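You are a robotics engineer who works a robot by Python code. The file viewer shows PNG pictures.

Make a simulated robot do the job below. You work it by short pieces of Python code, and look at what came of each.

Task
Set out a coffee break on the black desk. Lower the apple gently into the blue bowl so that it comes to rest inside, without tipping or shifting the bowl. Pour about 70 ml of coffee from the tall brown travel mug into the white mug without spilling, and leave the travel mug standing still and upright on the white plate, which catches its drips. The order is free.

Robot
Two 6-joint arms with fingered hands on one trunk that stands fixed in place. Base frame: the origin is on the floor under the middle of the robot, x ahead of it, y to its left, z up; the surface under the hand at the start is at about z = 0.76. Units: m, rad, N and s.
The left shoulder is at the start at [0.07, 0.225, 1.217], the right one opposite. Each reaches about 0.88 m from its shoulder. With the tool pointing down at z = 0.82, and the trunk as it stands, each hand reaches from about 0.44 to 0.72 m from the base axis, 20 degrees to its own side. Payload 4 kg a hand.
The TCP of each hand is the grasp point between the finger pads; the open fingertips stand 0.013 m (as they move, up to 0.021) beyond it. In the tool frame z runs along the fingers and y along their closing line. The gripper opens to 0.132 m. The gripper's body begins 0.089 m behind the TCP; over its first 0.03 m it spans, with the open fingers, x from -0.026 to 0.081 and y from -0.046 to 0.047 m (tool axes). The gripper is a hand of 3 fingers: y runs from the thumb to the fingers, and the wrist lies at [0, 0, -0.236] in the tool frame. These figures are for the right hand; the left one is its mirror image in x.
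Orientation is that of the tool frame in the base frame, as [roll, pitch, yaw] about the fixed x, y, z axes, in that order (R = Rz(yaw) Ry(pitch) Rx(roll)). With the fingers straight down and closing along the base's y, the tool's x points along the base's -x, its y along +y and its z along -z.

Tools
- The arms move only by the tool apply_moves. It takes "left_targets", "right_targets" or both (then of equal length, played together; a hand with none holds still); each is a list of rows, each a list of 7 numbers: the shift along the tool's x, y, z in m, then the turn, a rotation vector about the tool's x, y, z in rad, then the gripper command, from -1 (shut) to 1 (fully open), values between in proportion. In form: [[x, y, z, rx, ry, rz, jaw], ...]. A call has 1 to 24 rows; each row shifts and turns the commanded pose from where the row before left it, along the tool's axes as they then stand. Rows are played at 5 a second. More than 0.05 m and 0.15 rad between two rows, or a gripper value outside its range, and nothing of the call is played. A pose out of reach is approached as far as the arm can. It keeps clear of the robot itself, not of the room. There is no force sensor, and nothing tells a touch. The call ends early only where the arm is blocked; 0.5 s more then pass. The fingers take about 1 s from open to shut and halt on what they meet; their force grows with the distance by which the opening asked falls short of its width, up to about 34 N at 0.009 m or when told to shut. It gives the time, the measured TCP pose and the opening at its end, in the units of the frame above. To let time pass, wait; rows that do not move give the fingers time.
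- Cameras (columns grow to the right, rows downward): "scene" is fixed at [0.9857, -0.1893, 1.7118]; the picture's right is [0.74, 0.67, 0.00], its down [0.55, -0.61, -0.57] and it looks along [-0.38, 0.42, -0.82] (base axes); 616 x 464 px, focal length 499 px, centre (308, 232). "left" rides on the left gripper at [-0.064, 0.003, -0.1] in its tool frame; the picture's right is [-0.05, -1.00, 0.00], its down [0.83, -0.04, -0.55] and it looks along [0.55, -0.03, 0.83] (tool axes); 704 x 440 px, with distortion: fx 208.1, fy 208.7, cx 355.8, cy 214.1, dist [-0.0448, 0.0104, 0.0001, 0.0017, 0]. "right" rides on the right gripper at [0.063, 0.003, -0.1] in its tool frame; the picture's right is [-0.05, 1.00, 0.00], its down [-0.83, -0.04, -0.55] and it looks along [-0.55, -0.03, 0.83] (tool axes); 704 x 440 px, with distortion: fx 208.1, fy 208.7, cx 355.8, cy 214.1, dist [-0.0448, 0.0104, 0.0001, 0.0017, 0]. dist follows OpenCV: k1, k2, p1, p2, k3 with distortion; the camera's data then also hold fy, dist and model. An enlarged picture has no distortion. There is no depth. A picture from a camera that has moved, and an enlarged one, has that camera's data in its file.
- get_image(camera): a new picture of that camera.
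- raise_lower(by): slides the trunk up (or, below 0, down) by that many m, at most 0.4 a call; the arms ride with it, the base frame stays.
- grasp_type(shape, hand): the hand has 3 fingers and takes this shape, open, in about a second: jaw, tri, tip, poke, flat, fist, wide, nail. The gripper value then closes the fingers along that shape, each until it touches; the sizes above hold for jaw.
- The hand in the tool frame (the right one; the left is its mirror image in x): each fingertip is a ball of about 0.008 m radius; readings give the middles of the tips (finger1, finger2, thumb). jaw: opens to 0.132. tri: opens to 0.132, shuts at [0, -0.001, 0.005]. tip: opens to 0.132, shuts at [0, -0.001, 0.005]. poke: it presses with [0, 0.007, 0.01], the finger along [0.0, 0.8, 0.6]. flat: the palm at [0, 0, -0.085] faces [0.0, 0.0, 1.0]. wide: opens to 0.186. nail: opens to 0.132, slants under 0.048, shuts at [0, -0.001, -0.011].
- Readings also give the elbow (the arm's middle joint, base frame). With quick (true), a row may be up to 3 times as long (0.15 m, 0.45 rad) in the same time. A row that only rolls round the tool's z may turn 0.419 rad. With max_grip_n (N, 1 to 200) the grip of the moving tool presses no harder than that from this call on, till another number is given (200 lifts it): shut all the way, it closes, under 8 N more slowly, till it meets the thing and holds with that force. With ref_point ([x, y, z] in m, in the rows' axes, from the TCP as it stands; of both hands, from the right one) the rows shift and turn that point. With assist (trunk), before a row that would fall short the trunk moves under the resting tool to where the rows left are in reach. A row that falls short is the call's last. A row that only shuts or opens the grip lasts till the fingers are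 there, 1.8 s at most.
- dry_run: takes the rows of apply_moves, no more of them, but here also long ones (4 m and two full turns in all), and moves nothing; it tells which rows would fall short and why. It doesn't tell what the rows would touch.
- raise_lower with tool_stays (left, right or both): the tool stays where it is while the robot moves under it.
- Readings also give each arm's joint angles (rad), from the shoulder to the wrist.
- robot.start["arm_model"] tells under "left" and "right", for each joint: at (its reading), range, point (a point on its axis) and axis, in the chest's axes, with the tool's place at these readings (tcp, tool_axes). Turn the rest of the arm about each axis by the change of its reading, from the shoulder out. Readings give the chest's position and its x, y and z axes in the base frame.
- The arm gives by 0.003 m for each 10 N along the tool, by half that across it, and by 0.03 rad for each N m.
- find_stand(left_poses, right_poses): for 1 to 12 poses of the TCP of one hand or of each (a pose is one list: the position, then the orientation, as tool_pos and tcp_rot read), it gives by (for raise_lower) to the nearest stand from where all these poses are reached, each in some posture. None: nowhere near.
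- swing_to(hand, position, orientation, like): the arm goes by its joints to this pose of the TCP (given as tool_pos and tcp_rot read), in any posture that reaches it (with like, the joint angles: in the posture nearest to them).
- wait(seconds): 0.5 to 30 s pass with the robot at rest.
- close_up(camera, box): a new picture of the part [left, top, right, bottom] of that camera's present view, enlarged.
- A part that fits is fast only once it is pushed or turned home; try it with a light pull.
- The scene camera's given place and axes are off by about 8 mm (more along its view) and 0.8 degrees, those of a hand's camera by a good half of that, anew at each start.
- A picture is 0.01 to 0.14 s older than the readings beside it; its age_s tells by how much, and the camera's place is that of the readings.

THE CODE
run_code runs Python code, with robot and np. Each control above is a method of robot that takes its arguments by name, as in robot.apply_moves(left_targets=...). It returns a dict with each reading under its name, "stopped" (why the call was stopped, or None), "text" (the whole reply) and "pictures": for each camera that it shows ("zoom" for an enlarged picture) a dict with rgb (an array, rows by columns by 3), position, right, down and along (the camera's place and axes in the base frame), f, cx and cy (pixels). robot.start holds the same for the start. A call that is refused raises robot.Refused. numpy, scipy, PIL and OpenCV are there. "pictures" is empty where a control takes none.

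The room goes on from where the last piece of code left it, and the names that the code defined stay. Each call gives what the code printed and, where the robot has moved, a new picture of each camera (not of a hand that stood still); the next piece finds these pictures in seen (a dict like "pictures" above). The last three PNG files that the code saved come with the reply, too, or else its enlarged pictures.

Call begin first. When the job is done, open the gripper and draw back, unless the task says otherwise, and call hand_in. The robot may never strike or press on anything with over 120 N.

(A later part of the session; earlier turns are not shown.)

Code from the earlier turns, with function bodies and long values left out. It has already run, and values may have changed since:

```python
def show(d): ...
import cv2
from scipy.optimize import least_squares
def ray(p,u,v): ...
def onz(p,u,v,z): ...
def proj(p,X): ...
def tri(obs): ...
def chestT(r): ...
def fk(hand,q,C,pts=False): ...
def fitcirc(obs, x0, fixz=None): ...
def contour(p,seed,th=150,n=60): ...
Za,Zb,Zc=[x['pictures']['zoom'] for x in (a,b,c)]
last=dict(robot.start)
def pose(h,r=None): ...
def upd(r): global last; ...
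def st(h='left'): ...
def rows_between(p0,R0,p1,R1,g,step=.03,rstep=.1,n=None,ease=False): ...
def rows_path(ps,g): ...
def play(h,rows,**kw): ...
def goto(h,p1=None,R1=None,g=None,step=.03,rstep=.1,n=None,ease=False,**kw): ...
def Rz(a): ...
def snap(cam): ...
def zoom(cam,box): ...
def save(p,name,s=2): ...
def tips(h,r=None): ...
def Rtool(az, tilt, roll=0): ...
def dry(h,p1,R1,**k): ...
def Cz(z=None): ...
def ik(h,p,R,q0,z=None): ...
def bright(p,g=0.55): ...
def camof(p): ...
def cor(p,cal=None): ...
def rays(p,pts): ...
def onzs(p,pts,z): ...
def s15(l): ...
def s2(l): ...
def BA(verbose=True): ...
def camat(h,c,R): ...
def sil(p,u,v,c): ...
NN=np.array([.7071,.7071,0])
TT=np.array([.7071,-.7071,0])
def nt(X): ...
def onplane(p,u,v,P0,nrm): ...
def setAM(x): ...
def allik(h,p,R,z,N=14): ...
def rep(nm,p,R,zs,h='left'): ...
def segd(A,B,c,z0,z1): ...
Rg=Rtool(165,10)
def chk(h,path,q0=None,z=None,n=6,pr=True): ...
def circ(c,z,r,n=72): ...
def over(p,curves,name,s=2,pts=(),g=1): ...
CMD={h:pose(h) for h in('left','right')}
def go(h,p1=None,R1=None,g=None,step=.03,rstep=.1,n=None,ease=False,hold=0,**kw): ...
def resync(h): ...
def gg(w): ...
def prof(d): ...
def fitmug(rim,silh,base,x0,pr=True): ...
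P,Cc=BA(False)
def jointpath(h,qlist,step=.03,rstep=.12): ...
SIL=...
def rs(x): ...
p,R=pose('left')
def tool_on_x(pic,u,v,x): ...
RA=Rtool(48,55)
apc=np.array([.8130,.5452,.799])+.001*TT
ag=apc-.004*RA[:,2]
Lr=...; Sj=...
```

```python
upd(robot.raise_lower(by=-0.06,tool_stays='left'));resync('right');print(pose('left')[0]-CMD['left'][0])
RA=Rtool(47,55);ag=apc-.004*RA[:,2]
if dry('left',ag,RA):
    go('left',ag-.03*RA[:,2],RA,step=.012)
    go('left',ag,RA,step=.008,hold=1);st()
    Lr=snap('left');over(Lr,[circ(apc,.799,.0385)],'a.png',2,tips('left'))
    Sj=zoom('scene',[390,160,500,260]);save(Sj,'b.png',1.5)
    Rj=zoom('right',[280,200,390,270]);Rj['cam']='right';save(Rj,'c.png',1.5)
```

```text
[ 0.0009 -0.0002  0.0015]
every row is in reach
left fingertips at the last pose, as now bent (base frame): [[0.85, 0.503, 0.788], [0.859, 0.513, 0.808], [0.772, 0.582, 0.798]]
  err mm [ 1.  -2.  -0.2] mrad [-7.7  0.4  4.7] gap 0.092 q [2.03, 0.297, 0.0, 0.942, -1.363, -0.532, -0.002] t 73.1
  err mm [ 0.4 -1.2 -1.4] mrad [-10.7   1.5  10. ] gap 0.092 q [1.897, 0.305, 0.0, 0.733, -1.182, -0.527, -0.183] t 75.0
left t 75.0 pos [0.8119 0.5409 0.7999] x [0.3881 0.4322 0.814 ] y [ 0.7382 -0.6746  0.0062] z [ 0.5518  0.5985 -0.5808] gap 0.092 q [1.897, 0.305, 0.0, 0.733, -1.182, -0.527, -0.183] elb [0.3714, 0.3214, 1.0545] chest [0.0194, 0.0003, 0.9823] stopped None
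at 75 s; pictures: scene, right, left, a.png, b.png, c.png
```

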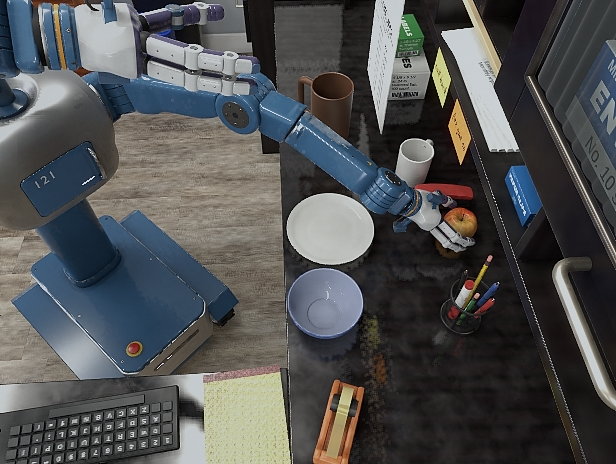

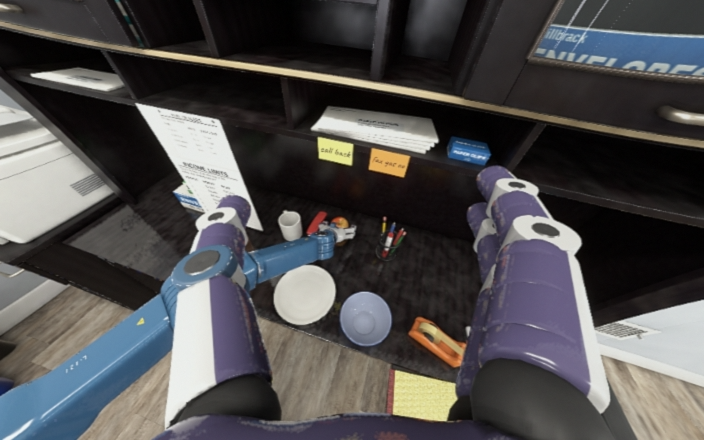

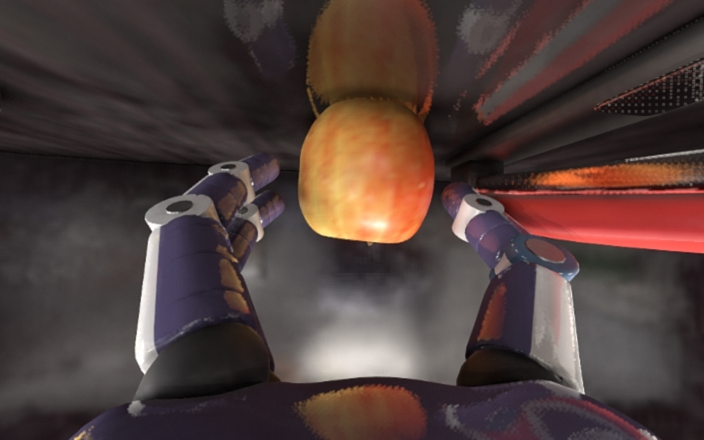

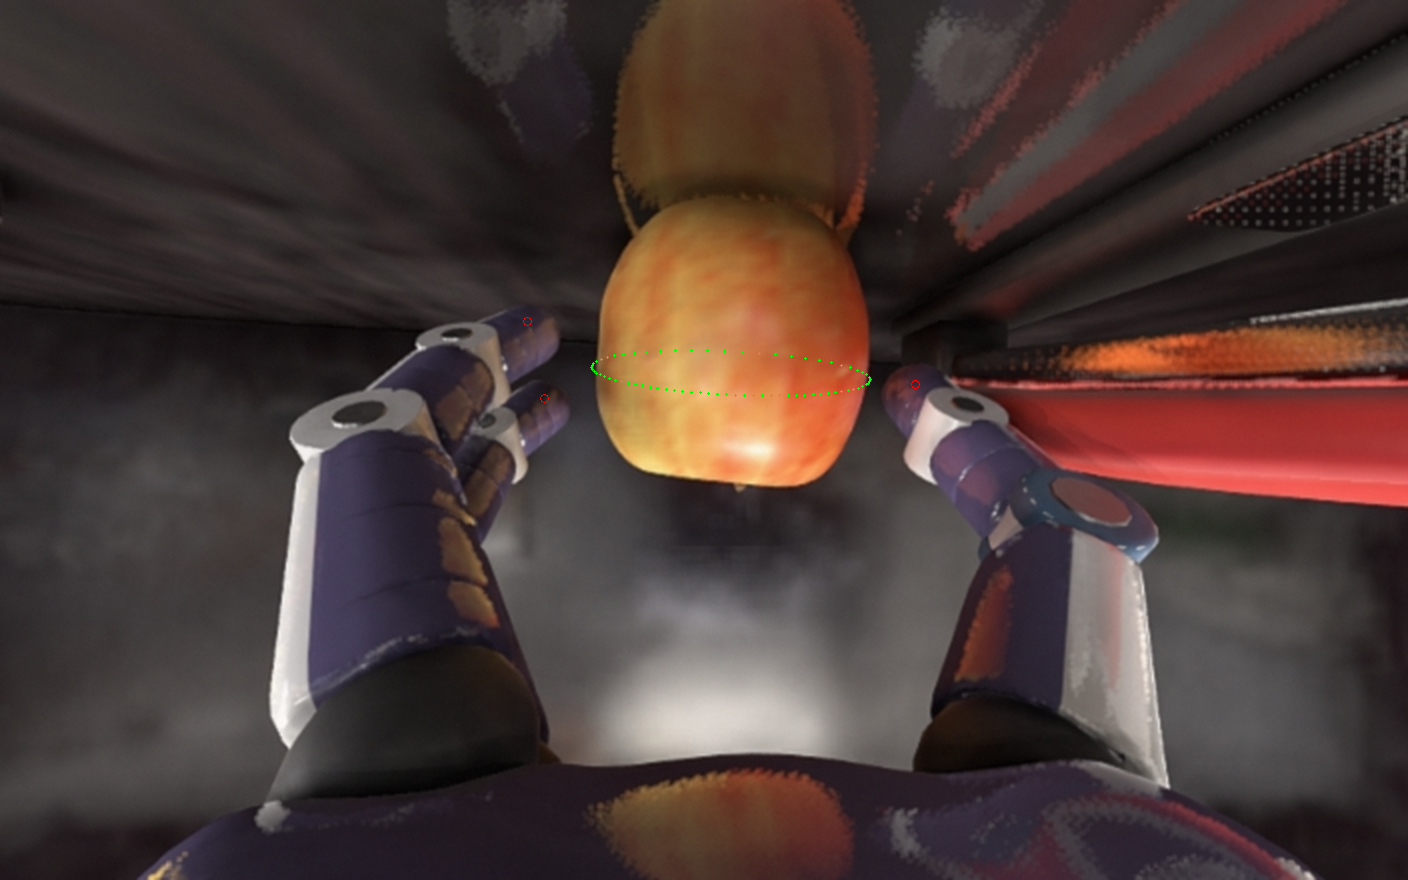

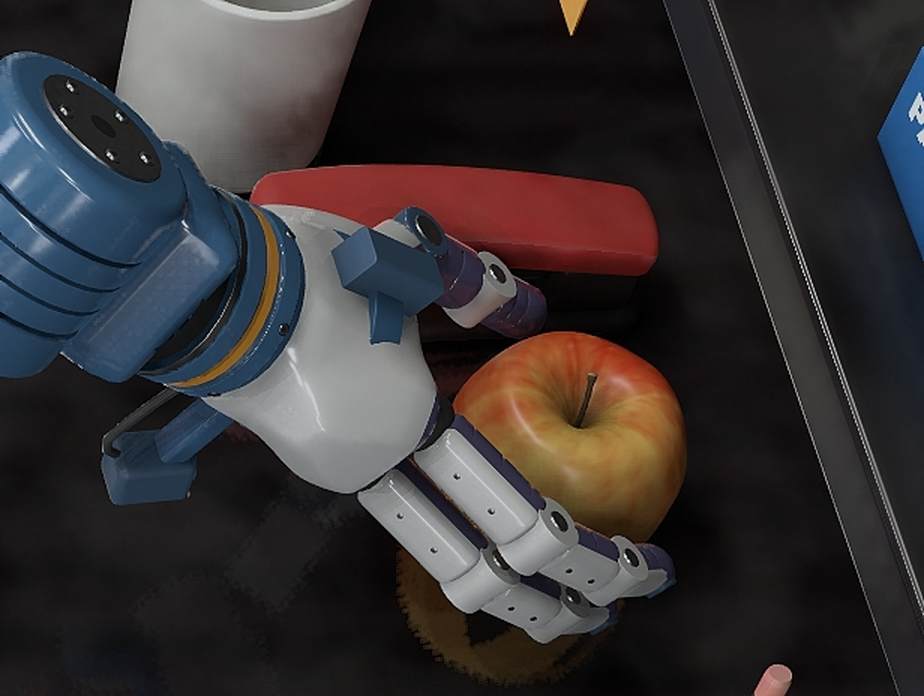

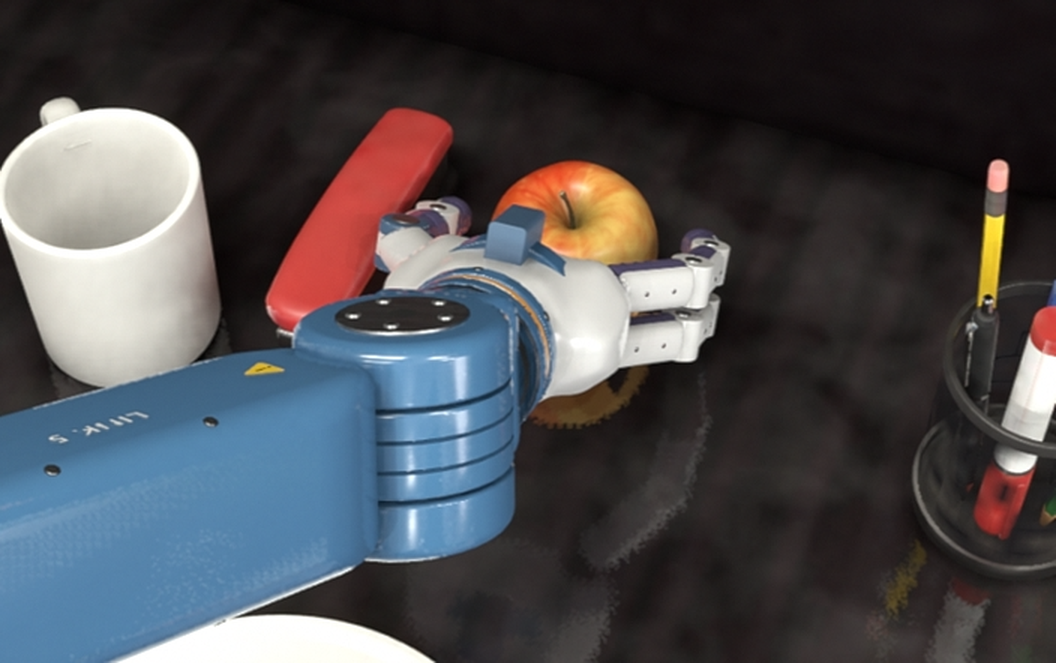

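```python
go('left',CMD['left'][0]-.002*TT+[0,0,.001],n=2)
go('left',g=-1,hold=3,max_grip_n=15);print(last['left_fingertips'])
APG=pose('left');Lb1=snap('left')
p0=CMD['left'][0]
go('left',p0+[0,0,.02]-.008*NN,n=5,hold=1)
Lb2=snap('left');save(np.hstack([Lb1['rgb'][:320,200:540],Lb2['rgb'][:320,200:540]]),'b.png',2)
```

```text
err mm [ 1.4 -0.5  0.3] mrad [-9.9  2.4 11.7] gap 0.092 q [1.899, 0.309, 0.0, 0.73, -1.175, -0.527, -0.195] t 75.6
  err mm [ 1.6 -0.6  0.2] mrad [-9.9  2.4  9.7] gap 0.0639 q [1.897, 0.309, 0.0, 0.73, -1.175, -0.527, -0.195] t 78.2
[[-0.0119, 0.038, 0.0053], [0.012, 0.0371, 0.005], [0.0, -0.0445, 0.0034]]
  err mm [-1.1 -0.6  1.2] mrad [-10.7   1.5  12. ] gap 0.0639 q [1.983, 0.311, 0.0, 0.829, -1.236, -0.536, -0.147] t 79.6
at 80 s; pictures: scene, left, b.png
```

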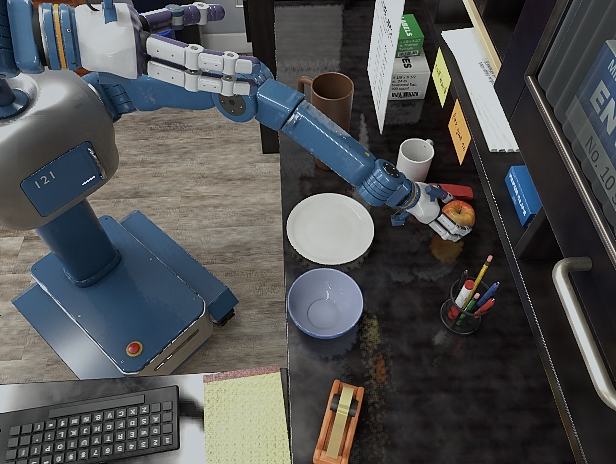

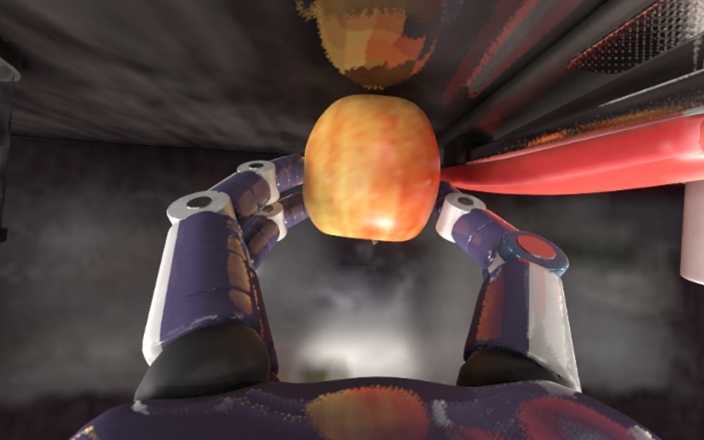

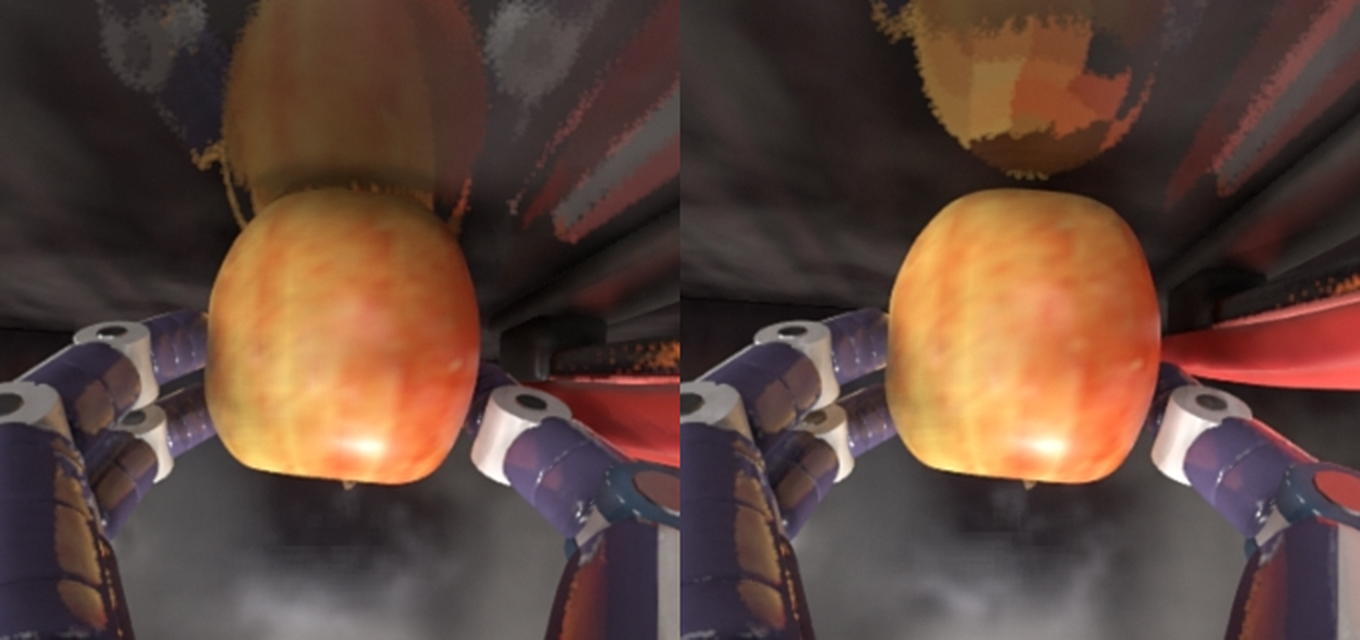

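```python
Ls=zoom('left',[270,80,475,255]);PA=pose('left')
RB=Rtool(20,25);bc=Cc['bowl'][:2].copy()
w1=np.array([.73,.44,.91]);w2=np.r_[bc+.006*np.array([np.cos(.35),np.sin(.35)]),.90]
q=chk('left',[CMD['left'],(w1,RA),(w2,RB),(w2-[0,0,.085],RB)],n=3)
go('left',w1,RA,step=.02)
if dry('left',w2,RB):
    go('left',w2,RB,step=.03,ease=True,hold=1);st()
save(Ls,'a.png',1.5)
```

```text
0.0000 [ 2.16  0.27  0.    1.11 -1.43 -0.57  0.06] [0.34 0.31 1.13]
0.0000 [ 2.31  0.23  0.    1.3  -1.49 -0.61  0.16] [0.32 0.3  1.17]
0.0000 [ 2.44  0.18  0.    1.45 -1.47 -0.64  0.2 ] [0.3  0.28 1.2 ]
0.0000 [ 2.48  0.05  0.    1.44 -1.   -0.58 -0.23] [0.29 0.24 1.22]
0.0000 [ 2.48 -0.06  0.    1.35 -0.48 -0.64 -0.71] [0.29 0.21 1.21]
0.0000 [ 2.42 -0.15  0.    1.2  -0.12 -0.82 -1.04] [0.3  0.18 1.2 ]
0.0000 [ 2.39 -0.15  0.    1.23 -0.13 -0.75 -1.02] [0.31 0.18 1.19]
0.0000 [ 2.36 -0.16  0.    1.25 -0.14 -0.69 -1.  ] [0.32 0.17 1.18]
0.0000 [ 2.31 -0.16  0.    1.27 -0.16 -0.64 -0.97] [0.32 0.17 1.17]
  err mm [ 2.3 -0.3  0.9] mrad [-7.  -0.3  8.7] gap 0.0636 q [2.443, 0.185, 0.0, 1.445, -1.475, -0.651, 0.211] t 81.7
every row is in reach
left fingertips at the last pose, as now bent (base frame): [[0.726, 0.148, 0.889], [0.746, 0.158, 0.899], [0.708, 0.229, 0.895]]
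  err mm [ 0.8 -0.6  2.1] mrad [-2.8 -7.1  8.6] gap 0.0638 q [2.433, -0.157, 0.0, 1.197, -0.112, -0.817, -1.021] t 84.9
left t 84.9 pos [0.7257 0.1863 0.9021] x [0.846  0.3184 0.4277] y [ 0.35   -0.9367  0.0051] z [ 0.4023  0.1454 -0.9039] gap 0.0638 q [2.433, -0.157, 0.0, 1.197, -0.112, -0.817, -1.021] elb [0.3006, 0.1736, 1.2051] chest [0.0198, 0.0004, 0.9823] stopped None
at 85 s; pictures: scene, left, a.png
```

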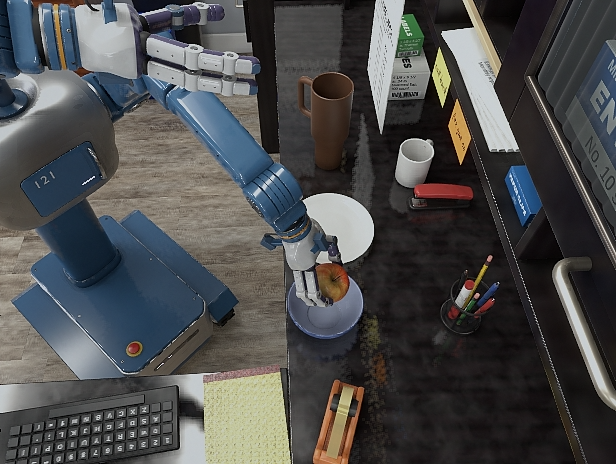

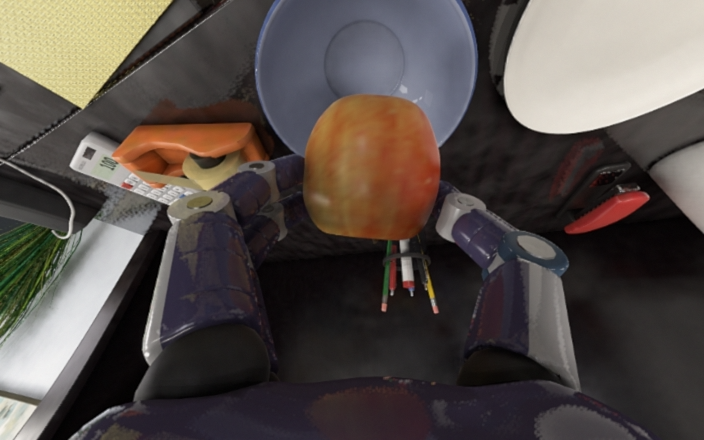

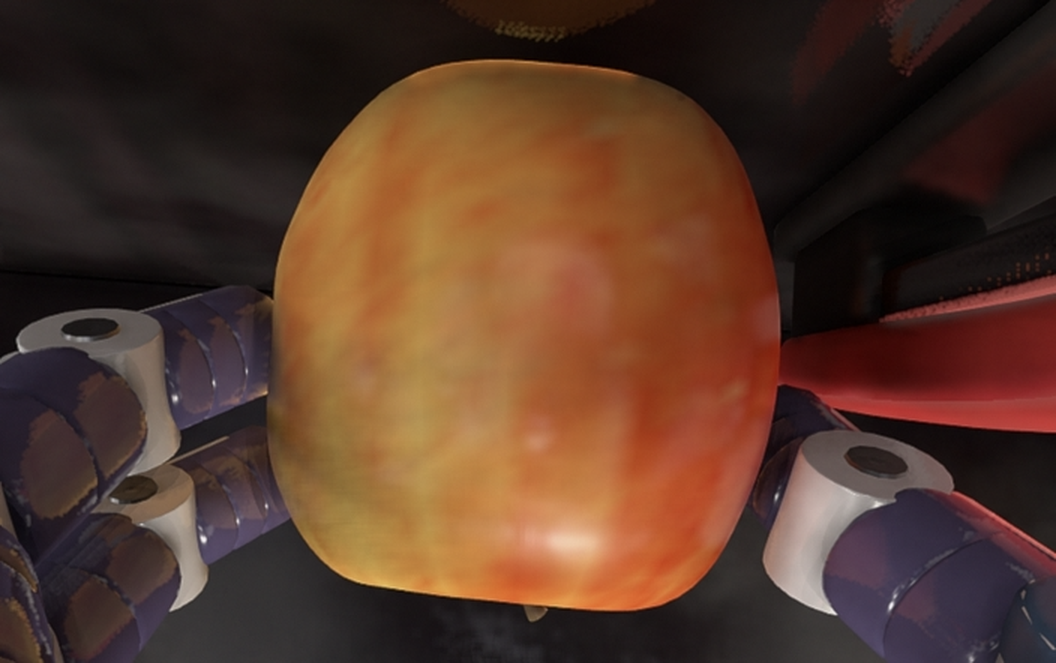

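```python
# apple as a superellipse body, in the world as it stood at the grasp
def shifted(pic,Pnow,Pthen):
    q=cor(pic);M=Pthen[1]@Pnow[1].T
    return {**q,'position':Pthen[0]+M@(q['position']-Pnow[0]),'right':M@q['right'],'down':M@q['down'],'along':M@q['along']}
sl=[(shifted(Ls,PA,APG),s15([(267,420),(274,290),(305,190),(350,120),(420,71),(490,59),(600,67),(670,87),(725,145),(765,230),(780,340),(769,440),(740,530),(695,590),(640,611),(500,601),(350,581),(305,540),(278,480)]))]+[(cor(p),q) for p,q in SIL]
def applepts(x):
    ph=np.linspace(-np.pi/2,np.pi/2,40);a=np.linspace(0,2*np.pi,60)
    zz=np.sign(ph)*np.abs(np.sin(ph))**(2/x[5]);rr=x[3]*np.abs(np.cos(ph))**(2/x[5])*(1+x[6]*zz)
    return np.stack([x[0]+np.outer(rr,np.cos(a)),x[1]+np.outer(rr,np.sin(a)),x[2]+np.outer(zz*x[4],np.ones(60))],-1).reshape(-1,3)
from scipy.spatial import ConvexHull
def rs(x):
    X=applepts(x);o=[]
    for q,pts in sl:
        H=ConvexHull(proj(q,X)).equations;D=np.dot(x[:3]-q['position'],q['along'])
        o+=list((np.array(pts)@H[:,:2].T+H[:,2]).max(1)*D/q['f'])
    return o
s=least_squares(rs,[.812,.545,.795,.037,.035,2.6,.1],diff_step=1e-4);print(s.x,np.std(s.fun),'bottom',s.x[2]-s.x[4])
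AT=(applepts(s.x)-APG[0])@APG[1]; print('centre in tool',AT.mean(0))
p,R=pose('left');Wp=AT@R.T;i=Wp[:,2].argmin();print('lowest rel TCP',Wp[i],'touch z',.7723-Wp[i,2])
Lt=snap('left');over(Lt,[circ(bc,.8298,.0744),circ(bc,.7723,.0341,36)],'a.png',2)
```

```text
[0.8119 0.5456 0.791  0.037  0.0374 2.9045 0.0085] 0.0013040760316911824 bottom 0.7536109852328133
centre in tool [-0.008  -0.0014  0.0086]
lowest rel TCP [-0.      0.0023 -0.0517] touch z 0.8240491167555071
at 85 s; pictures: a.png
```

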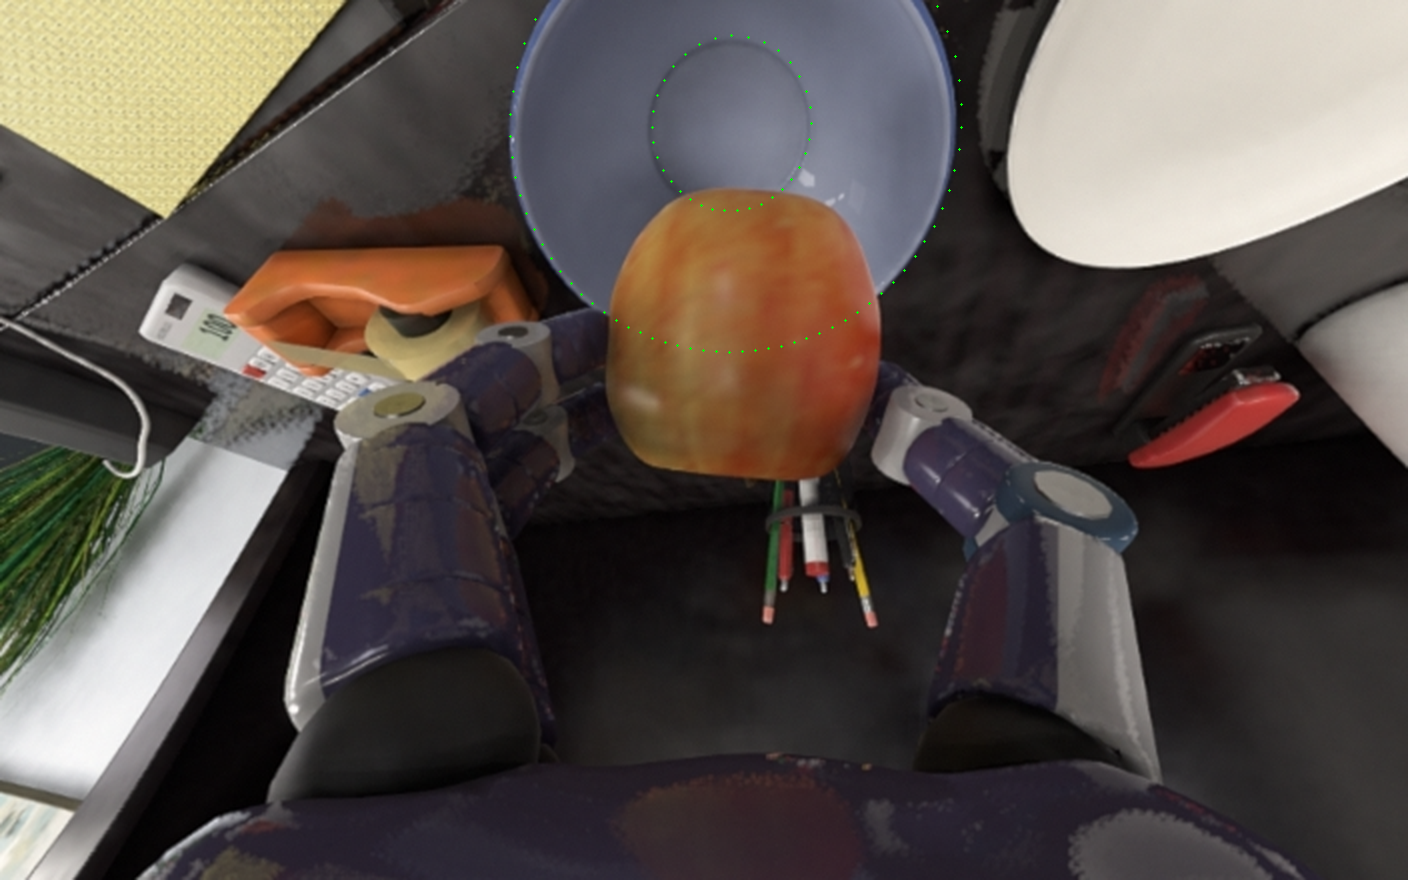

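```python
BOWL0=zoom('scene',[275,255,375,350])
xy=w2[:2]-[0,.0005]
go('left',np.r_[xy,.85],step=.015,ease=True)
go('left',np.r_[xy,.829],step=.006,hold=1);st()
Lt=snap('left');Sj=zoom('scene',[275,255,375,350]);Rj=zoom('right',[320,275,420,350]);Rj['cam']='right'
save(Sj,'b.png',1.5);save(Rj,'c.png',1.3)
```

```text
err mm [ 1.7 -1.1  1.4] mrad [-2.8 -7.1  8.6] gap 0.0638 q [2.368, -0.164, 0.0, 1.251, -0.136, -0.703, -0.983] t 86.4
  err mm [ 2.3 -0.8  0.9] mrad [-2.8 -7.1  8.6] gap 0.0638 q [2.34, -0.166, 0.0, 1.271, -0.15, -0.654, -0.963] t 87.8
left t 87.8 pos [0.7272 0.1856 0.8299] x [0.846  0.3184 0.4277] y [ 0.35   -0.9367  0.0051] z [ 0.4023  0.1454 -0.9039] gap 0.0638 q [2.34, -0.166, 0.0, 1.271, -0.15, -0.654, -0.963] elb [0.3201, 0.1716, 1.1819] chest [0.0198, 0.0004, 0.9823] stopped None
at 88 s; pictures: scene, left, b.png, c.png
```

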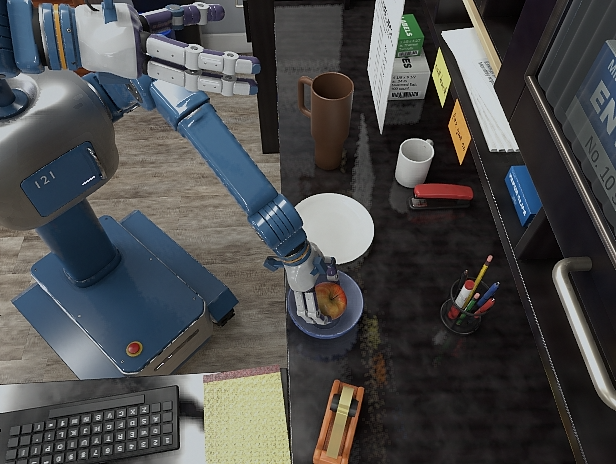

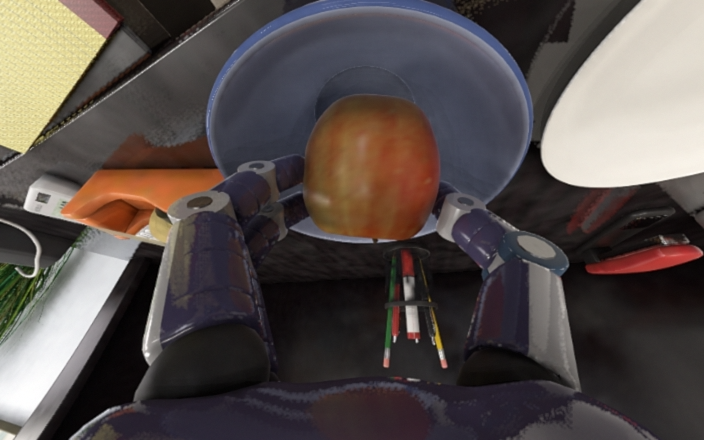

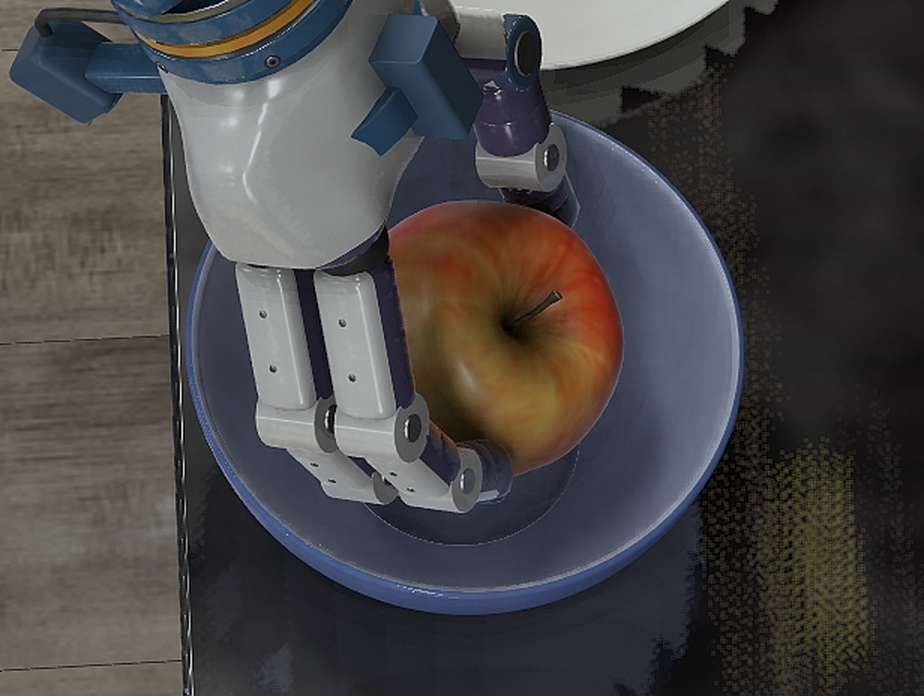

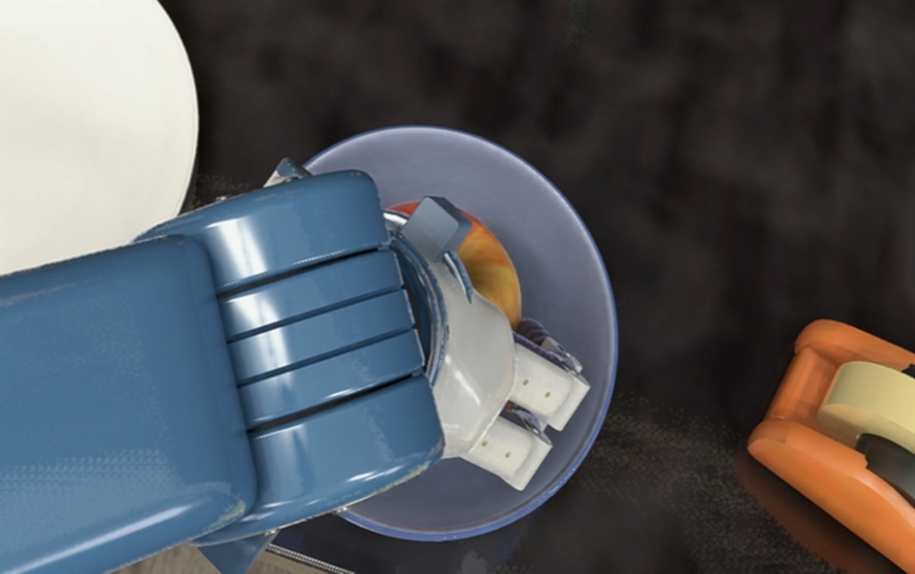

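```python
def edgepos(p):
    # apple's near-bottom edge (top in picture) and top edge (bottom in picture), from redness
    a=p['rgb'].astype(float);m=cv2.GaussianBlur(a[...,0]-a[...,2],(0,0),1.5);H,W=m.shape
    col=m[:,W//2-25:W//2+25].mean(1);g=np.gradient(col);out=[]
    for lo,hi,sg in ((5,H//3,1),(2*H//3,H-5,-1)):
        i=lo+np.argmax(sg*g[lo:hi]);w=np.maximum(sg*g[i-4:i+5],0);out.append(round(float((w*np.arange(i-4,i+5)).sum()/w.sum()),2))
    return out
bx=[270,80,475,255]
e0=edgepos(zoom('left',bx));print(e0)
for z in np.arange(.826,.8135,-.002):
    go('left',np.r_[xy,z],n=1,hold=1);e=edgepos(zoom('left',bx));print(round(z,4),last['left_tool_pos'],e)
    if max(abs(e[0]-e0[0]),abs(e[1]-e0[1]))>1.2: break
Lt=zoom('left',[250,40,490,200]);save(bright(Lt,.7),'a.png',1.5)
```

```text
[41.05, 399.0]
  err mm [ 1.3 -1.3  1.5] mrad [-2.8 -7.1  8.6] gap 0.0638 q [2.337, -0.169, 0.0, 1.274, -0.152, -0.649, -0.962] t 88.3
0.826 [0.7262, 0.1851, 0.8275] [41.01, 398.98]
  err mm [ 0.9 -1.1  1.9] mrad [-2.8 -7.1  8.6] gap 0.0638 q [2.335, -0.168, 0.0, 1.276, -0.154, -0.646, -0.96] t 88.8
0.824 [0.7258, 0.1853, 0.8259] [40.51, 399.0]
  err mm [1.6 1.2 0.4] mrad [-2.8 -7.1  8.6] gap 0.0638 q [2.33, -0.166, 0.0, 1.276, -0.157, -0.642, -0.96] t 89.4
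0.822 [0.7265, 0.1876, 0.8224] [40.5, 399.0]
  err mm [ 0.4 -0.2  1. ] mrad [-2.8 -7.1  8.6] gap 0.0638 q [2.328, -0.168, 0.0, 1.278, -0.157, -0.637, -0.956] t 89.9
0.82 [0.7253, 0.1862, 0.821] [41.09, 398.99]
  err mm [ 1.7 -0.6  1.6] mrad [-2.4 -8.   8.6] gap 0.0638 q [2.323, -0.168, 0.0, 1.278, -0.159, -0.634, -0.953] t 90.5
0.818 [0.7266, 0.1858, 0.8196] [41.21, 398.88]
  err mm [ 2.1 -0.4  3.5] mrad [-0.9 -9.6 10. ] gap 0.0638 q [2.321, -0.168, 0.0, 1.274, -0.161, -0.634, -0.953] t 91.0
0.816 [0.727, 0.186, 0.8195] [41.45, 400.67]
at 91 s; pictures: scene, left, a.png
```

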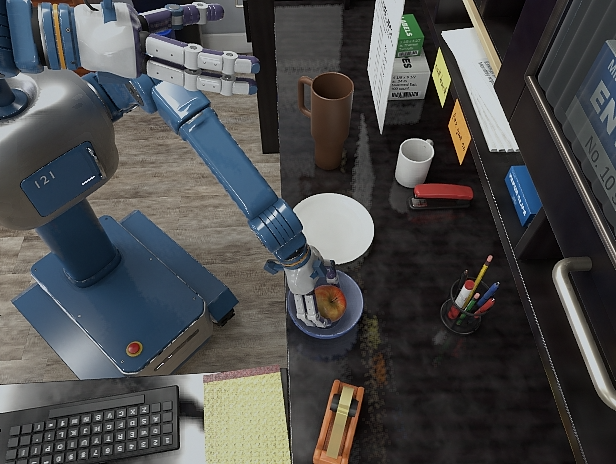

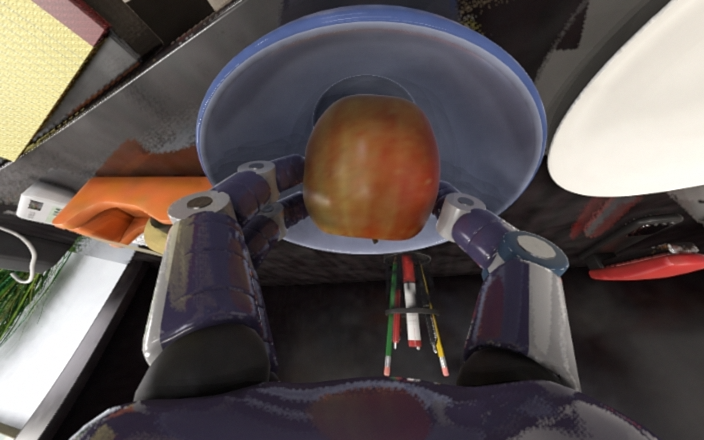

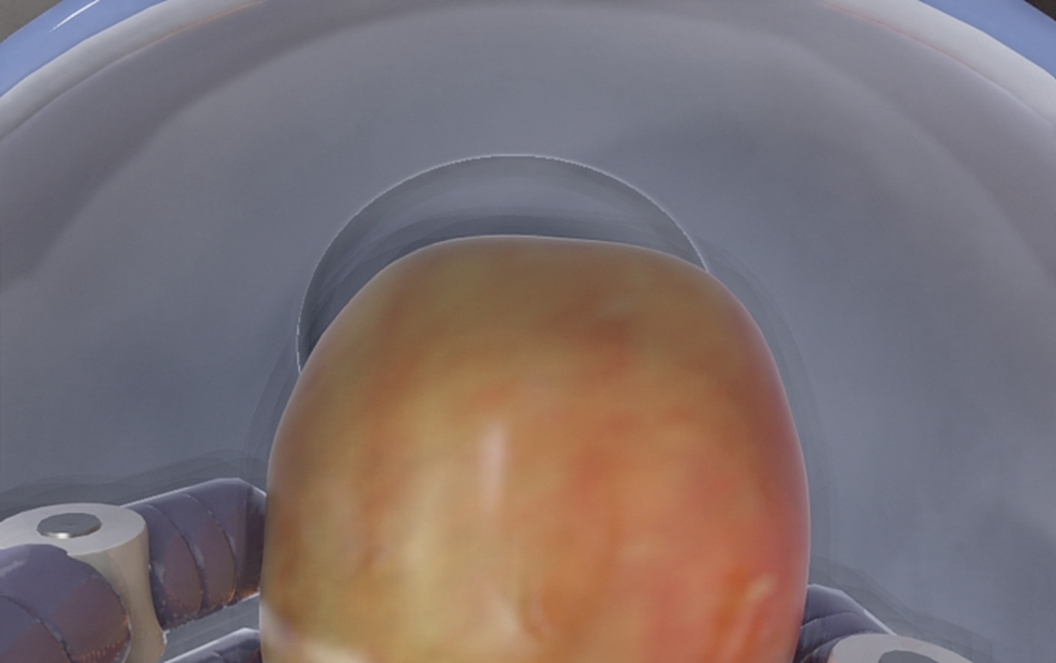

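```python
go('left',np.r_[xy,.8175],n=1,hold=1)
go('left',g=gg(.070),hold=2);print(last['left_fingertips'])
go('left',g=gg(.082),hold=4);print(last['left_fingertips'])
Sj=zoom('scene',[275,255,375,350]);save(Sj,'b.png',1.5)
```

```text
err mm [ 1.9 -0.7  2. ] mrad [ 0.1 -7.1 10.8] gap 0.0638 q [2.323, -0.169, 0.0, 1.276, -0.161, -0.634, -0.953] t 91.5
  err mm [ 2.2 -0.1  1.1] mrad [-2.3 -5.8 10. ] gap 0.0686 q [2.32, -0.168, 0.0, 1.272, -0.161, -0.635, -0.953] t 92.7
[[-0.0122, 0.0417, 0.0046], [0.0123, 0.0397, 0.0051], [-0.0003, -0.0449, 0.0039]]
  err mm [ 2.1 -0.1  1.3] mrad [-2.3 -5.8 10. ] gap 0.0792 q [2.32, -0.168, 0.0, 1.272, -0.161, -0.635, -0.953] t 94.3
[[-0.012, 0.0478, 0.0051], [0.0122, 0.0489, 0.0057], [0.0003, -0.05, 0.0044]]
at 94 s; pictures: scene, left, b.png
```

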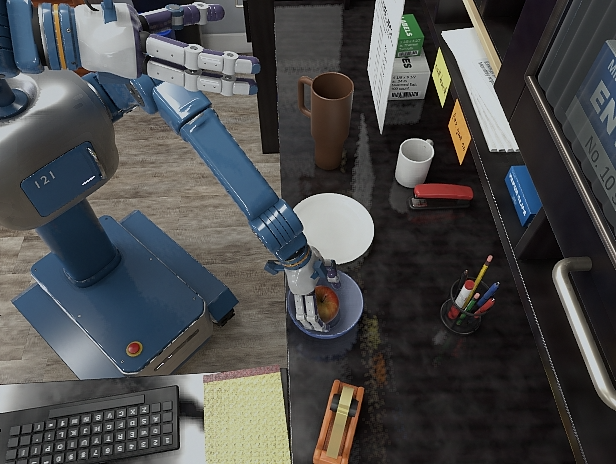

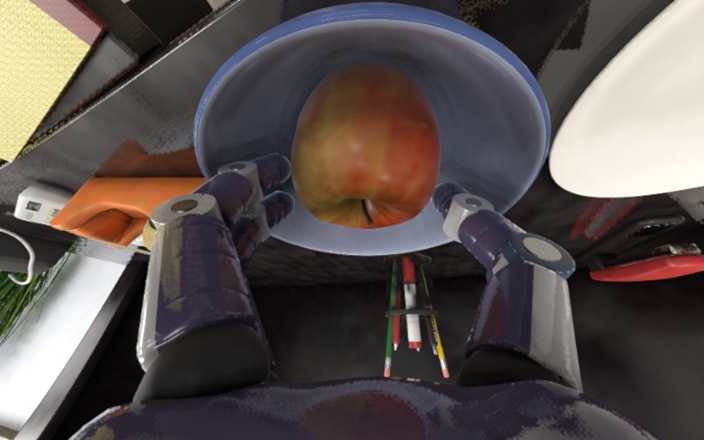

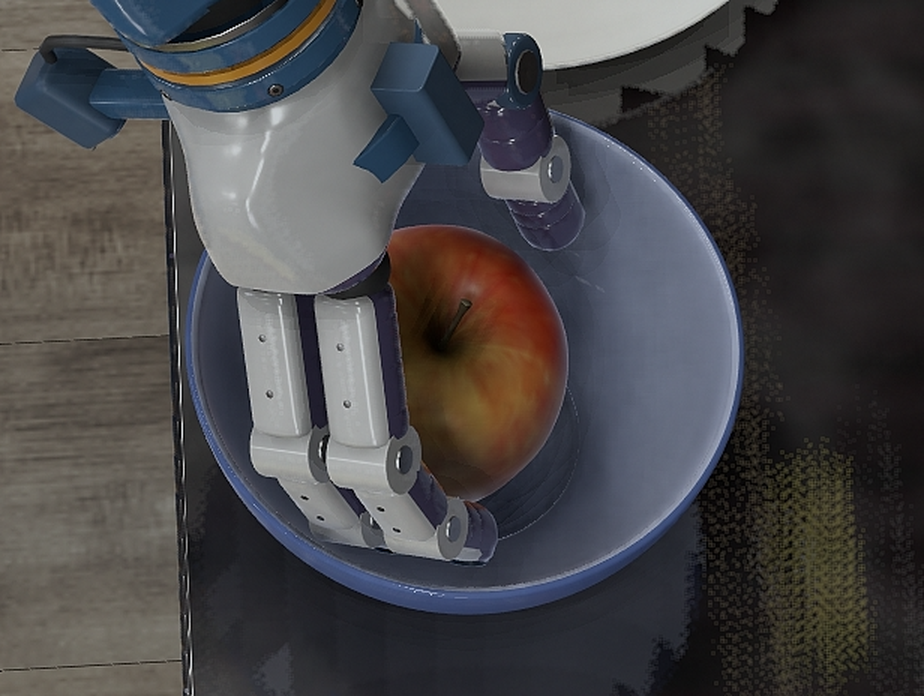

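```python
go('left',np.r_[xy,.89],step=.012,ease=True,hold=1)
go('left',[.64,.24,.92],step=.03,g=1)
Sj=zoom('scene',[260,180,420,350]);save(np.hstack([Zc['rgb'],Sj['rgb']]),'a.png',1)
over(Sj,[circ(bc,.8298,.0744),circ(Cc['plate'],.7812,.0992)],'b.png',1.5)
```

```text
err mm [ 0.2 -0.6  2. ] mrad [-2.3 -5.8 10. ] gap 0.0792 q [2.419, -0.159, 0.0, 1.208, -0.115, -0.794, -1.014] t 96.9
  err mm [-2.6 -0.9  1.6] mrad [-2.3 -5.8  8. ] gap 0.131 q [2.731, -0.061, 0.0, 1.646, -0.171, -0.66, -1.059] t 98.2
at 98 s; pictures: scene, left, a.png, b.png
```

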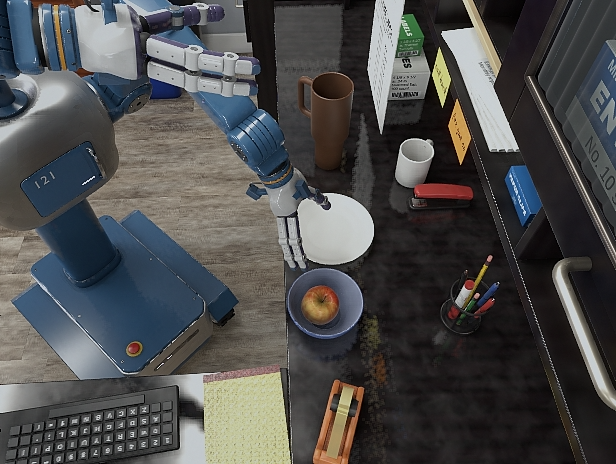

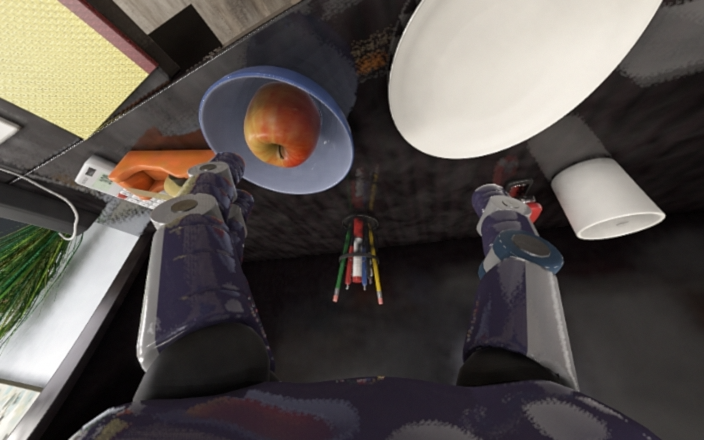

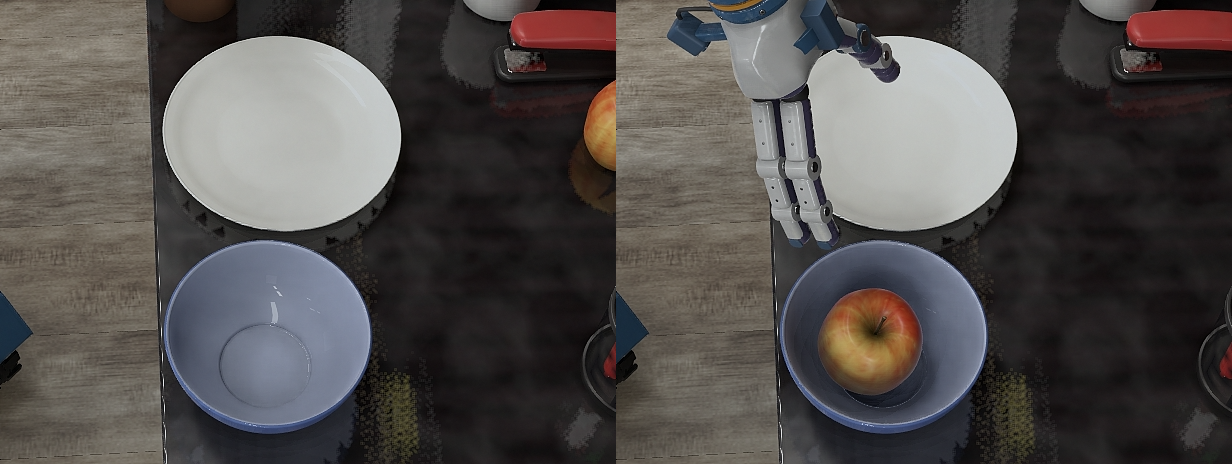

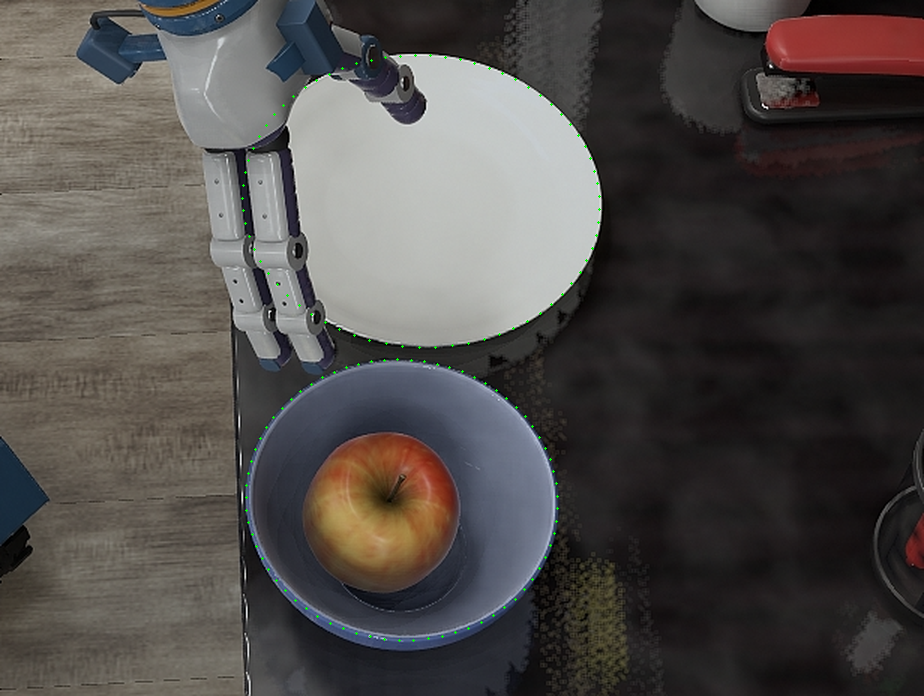

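```python
z0=last['chest position'][2]
upd(robot.raise_lower(by=0.16,tool_stays='left'));
upd(robot.raise_lower(by=1.296-last['chest position'][2]));resync('right');resync('left');st()
chk('left',[CMD['left'],([.56,.32,1.06],Rtool(90,5)),([.47,.44,1.06],Rg),([.445,.524,1.03],Rg)],n=3)
if dry('left',[.56,.32,1.06],Rtool(90,5)):
    go('left',[.56,.32,1.06],Rtool(90,5),rstep=.12)
    go('left',[.47,.44,1.06],Rg,rstep=.12)
    go('left',[.444,.525,1.03],Rg,step=.02,hold=1)
    Lu=zoom('left',[246,70,486,220]);over(Lu,[circ([.443,.526],.9954,.0475)],'a.png',1.5,g=.6)
```

```text
left t 103.7 pos [0.6378 0.2389 1.0784] x [0.8471 0.3179 0.4259] y [ 0.3487 -0.9372  0.006 ] z [ 0.4011  0.1435 -0.9047] gap 0.131 q [2.463, -0.07, 0.0, 1.785, -0.435, -0.274, -0.759] elb [0.2959, 0.2025, 1.5315] chest [0.0263, 0.0009, 1.2993] stopped None
0.0000 [ 2.46 -0.01  0.    1.74 -0.4  -0.47 -0.46] [0.3  0.22 1.53]
0.0000 [ 2.45  0.09  0.    1.71 -0.39 -0.62 -0.16] [0.3  0.25 1.52]
0.0000 [ 2.44  0.22  0.    1.67 -0.38 -0.76  0.12] [0.3  0.3  1.52]
0.0000 [ 2.47  0.36  0.    1.71 -0.53 -0.83  0.59] [0.29 0.34 1.52]
0.0000 [ 2.52  0.52  0.    1.72 -0.68 -0.93  1.03] [0.26 0.39 1.51]
0.0000 [ 2.58  0.72  0.    1.72 -0.82 -1.05  1.45] [0.23 0.44 1.49]
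0.0000 [ 2.58  0.82  0.    1.7  -0.91 -1.09  1.44] [0.22 0.46 1.47]
0.0000 [ 2.59  0.91  0.    1.66 -0.99 -1.12  1.41] [0.2  0.48 1.45]
0.0000 [ 2.6   1.    0.    1.62 -1.07 -1.16  1.38] [0.19 0.5  1.43]
every row is in reach
left fingertips at the last pose, as now bent (base frame): [[0.634, 0.309, 1.054], [0.634, 0.333, 1.056], [0.485, 0.321, 1.055]]
  err mm [ 0.4  1.  -1.4] mrad [-2.3 -0.6  6.2] gap 0.131 q [2.431, 0.239, 0.0, 1.682, -0.393, -0.74, 0.136] t 106.4
  err mm [0.9 2.7 1.2] mrad [-4.   2.6  0. ] gap 0.131 q [2.574, 0.742, 0.0, 1.714, -0.841, -1.058, 1.447] t 109.7
  err mm [ 2.2  0.  -0.2] mrad [ 1.4 -0.9 -1.1] gap 0.131 q [2.597, 1.018, 0.0, 1.606, -1.079, -1.161, 1.365] t 111.4
at 111 s; pictures: scene, right, left, a.png
```

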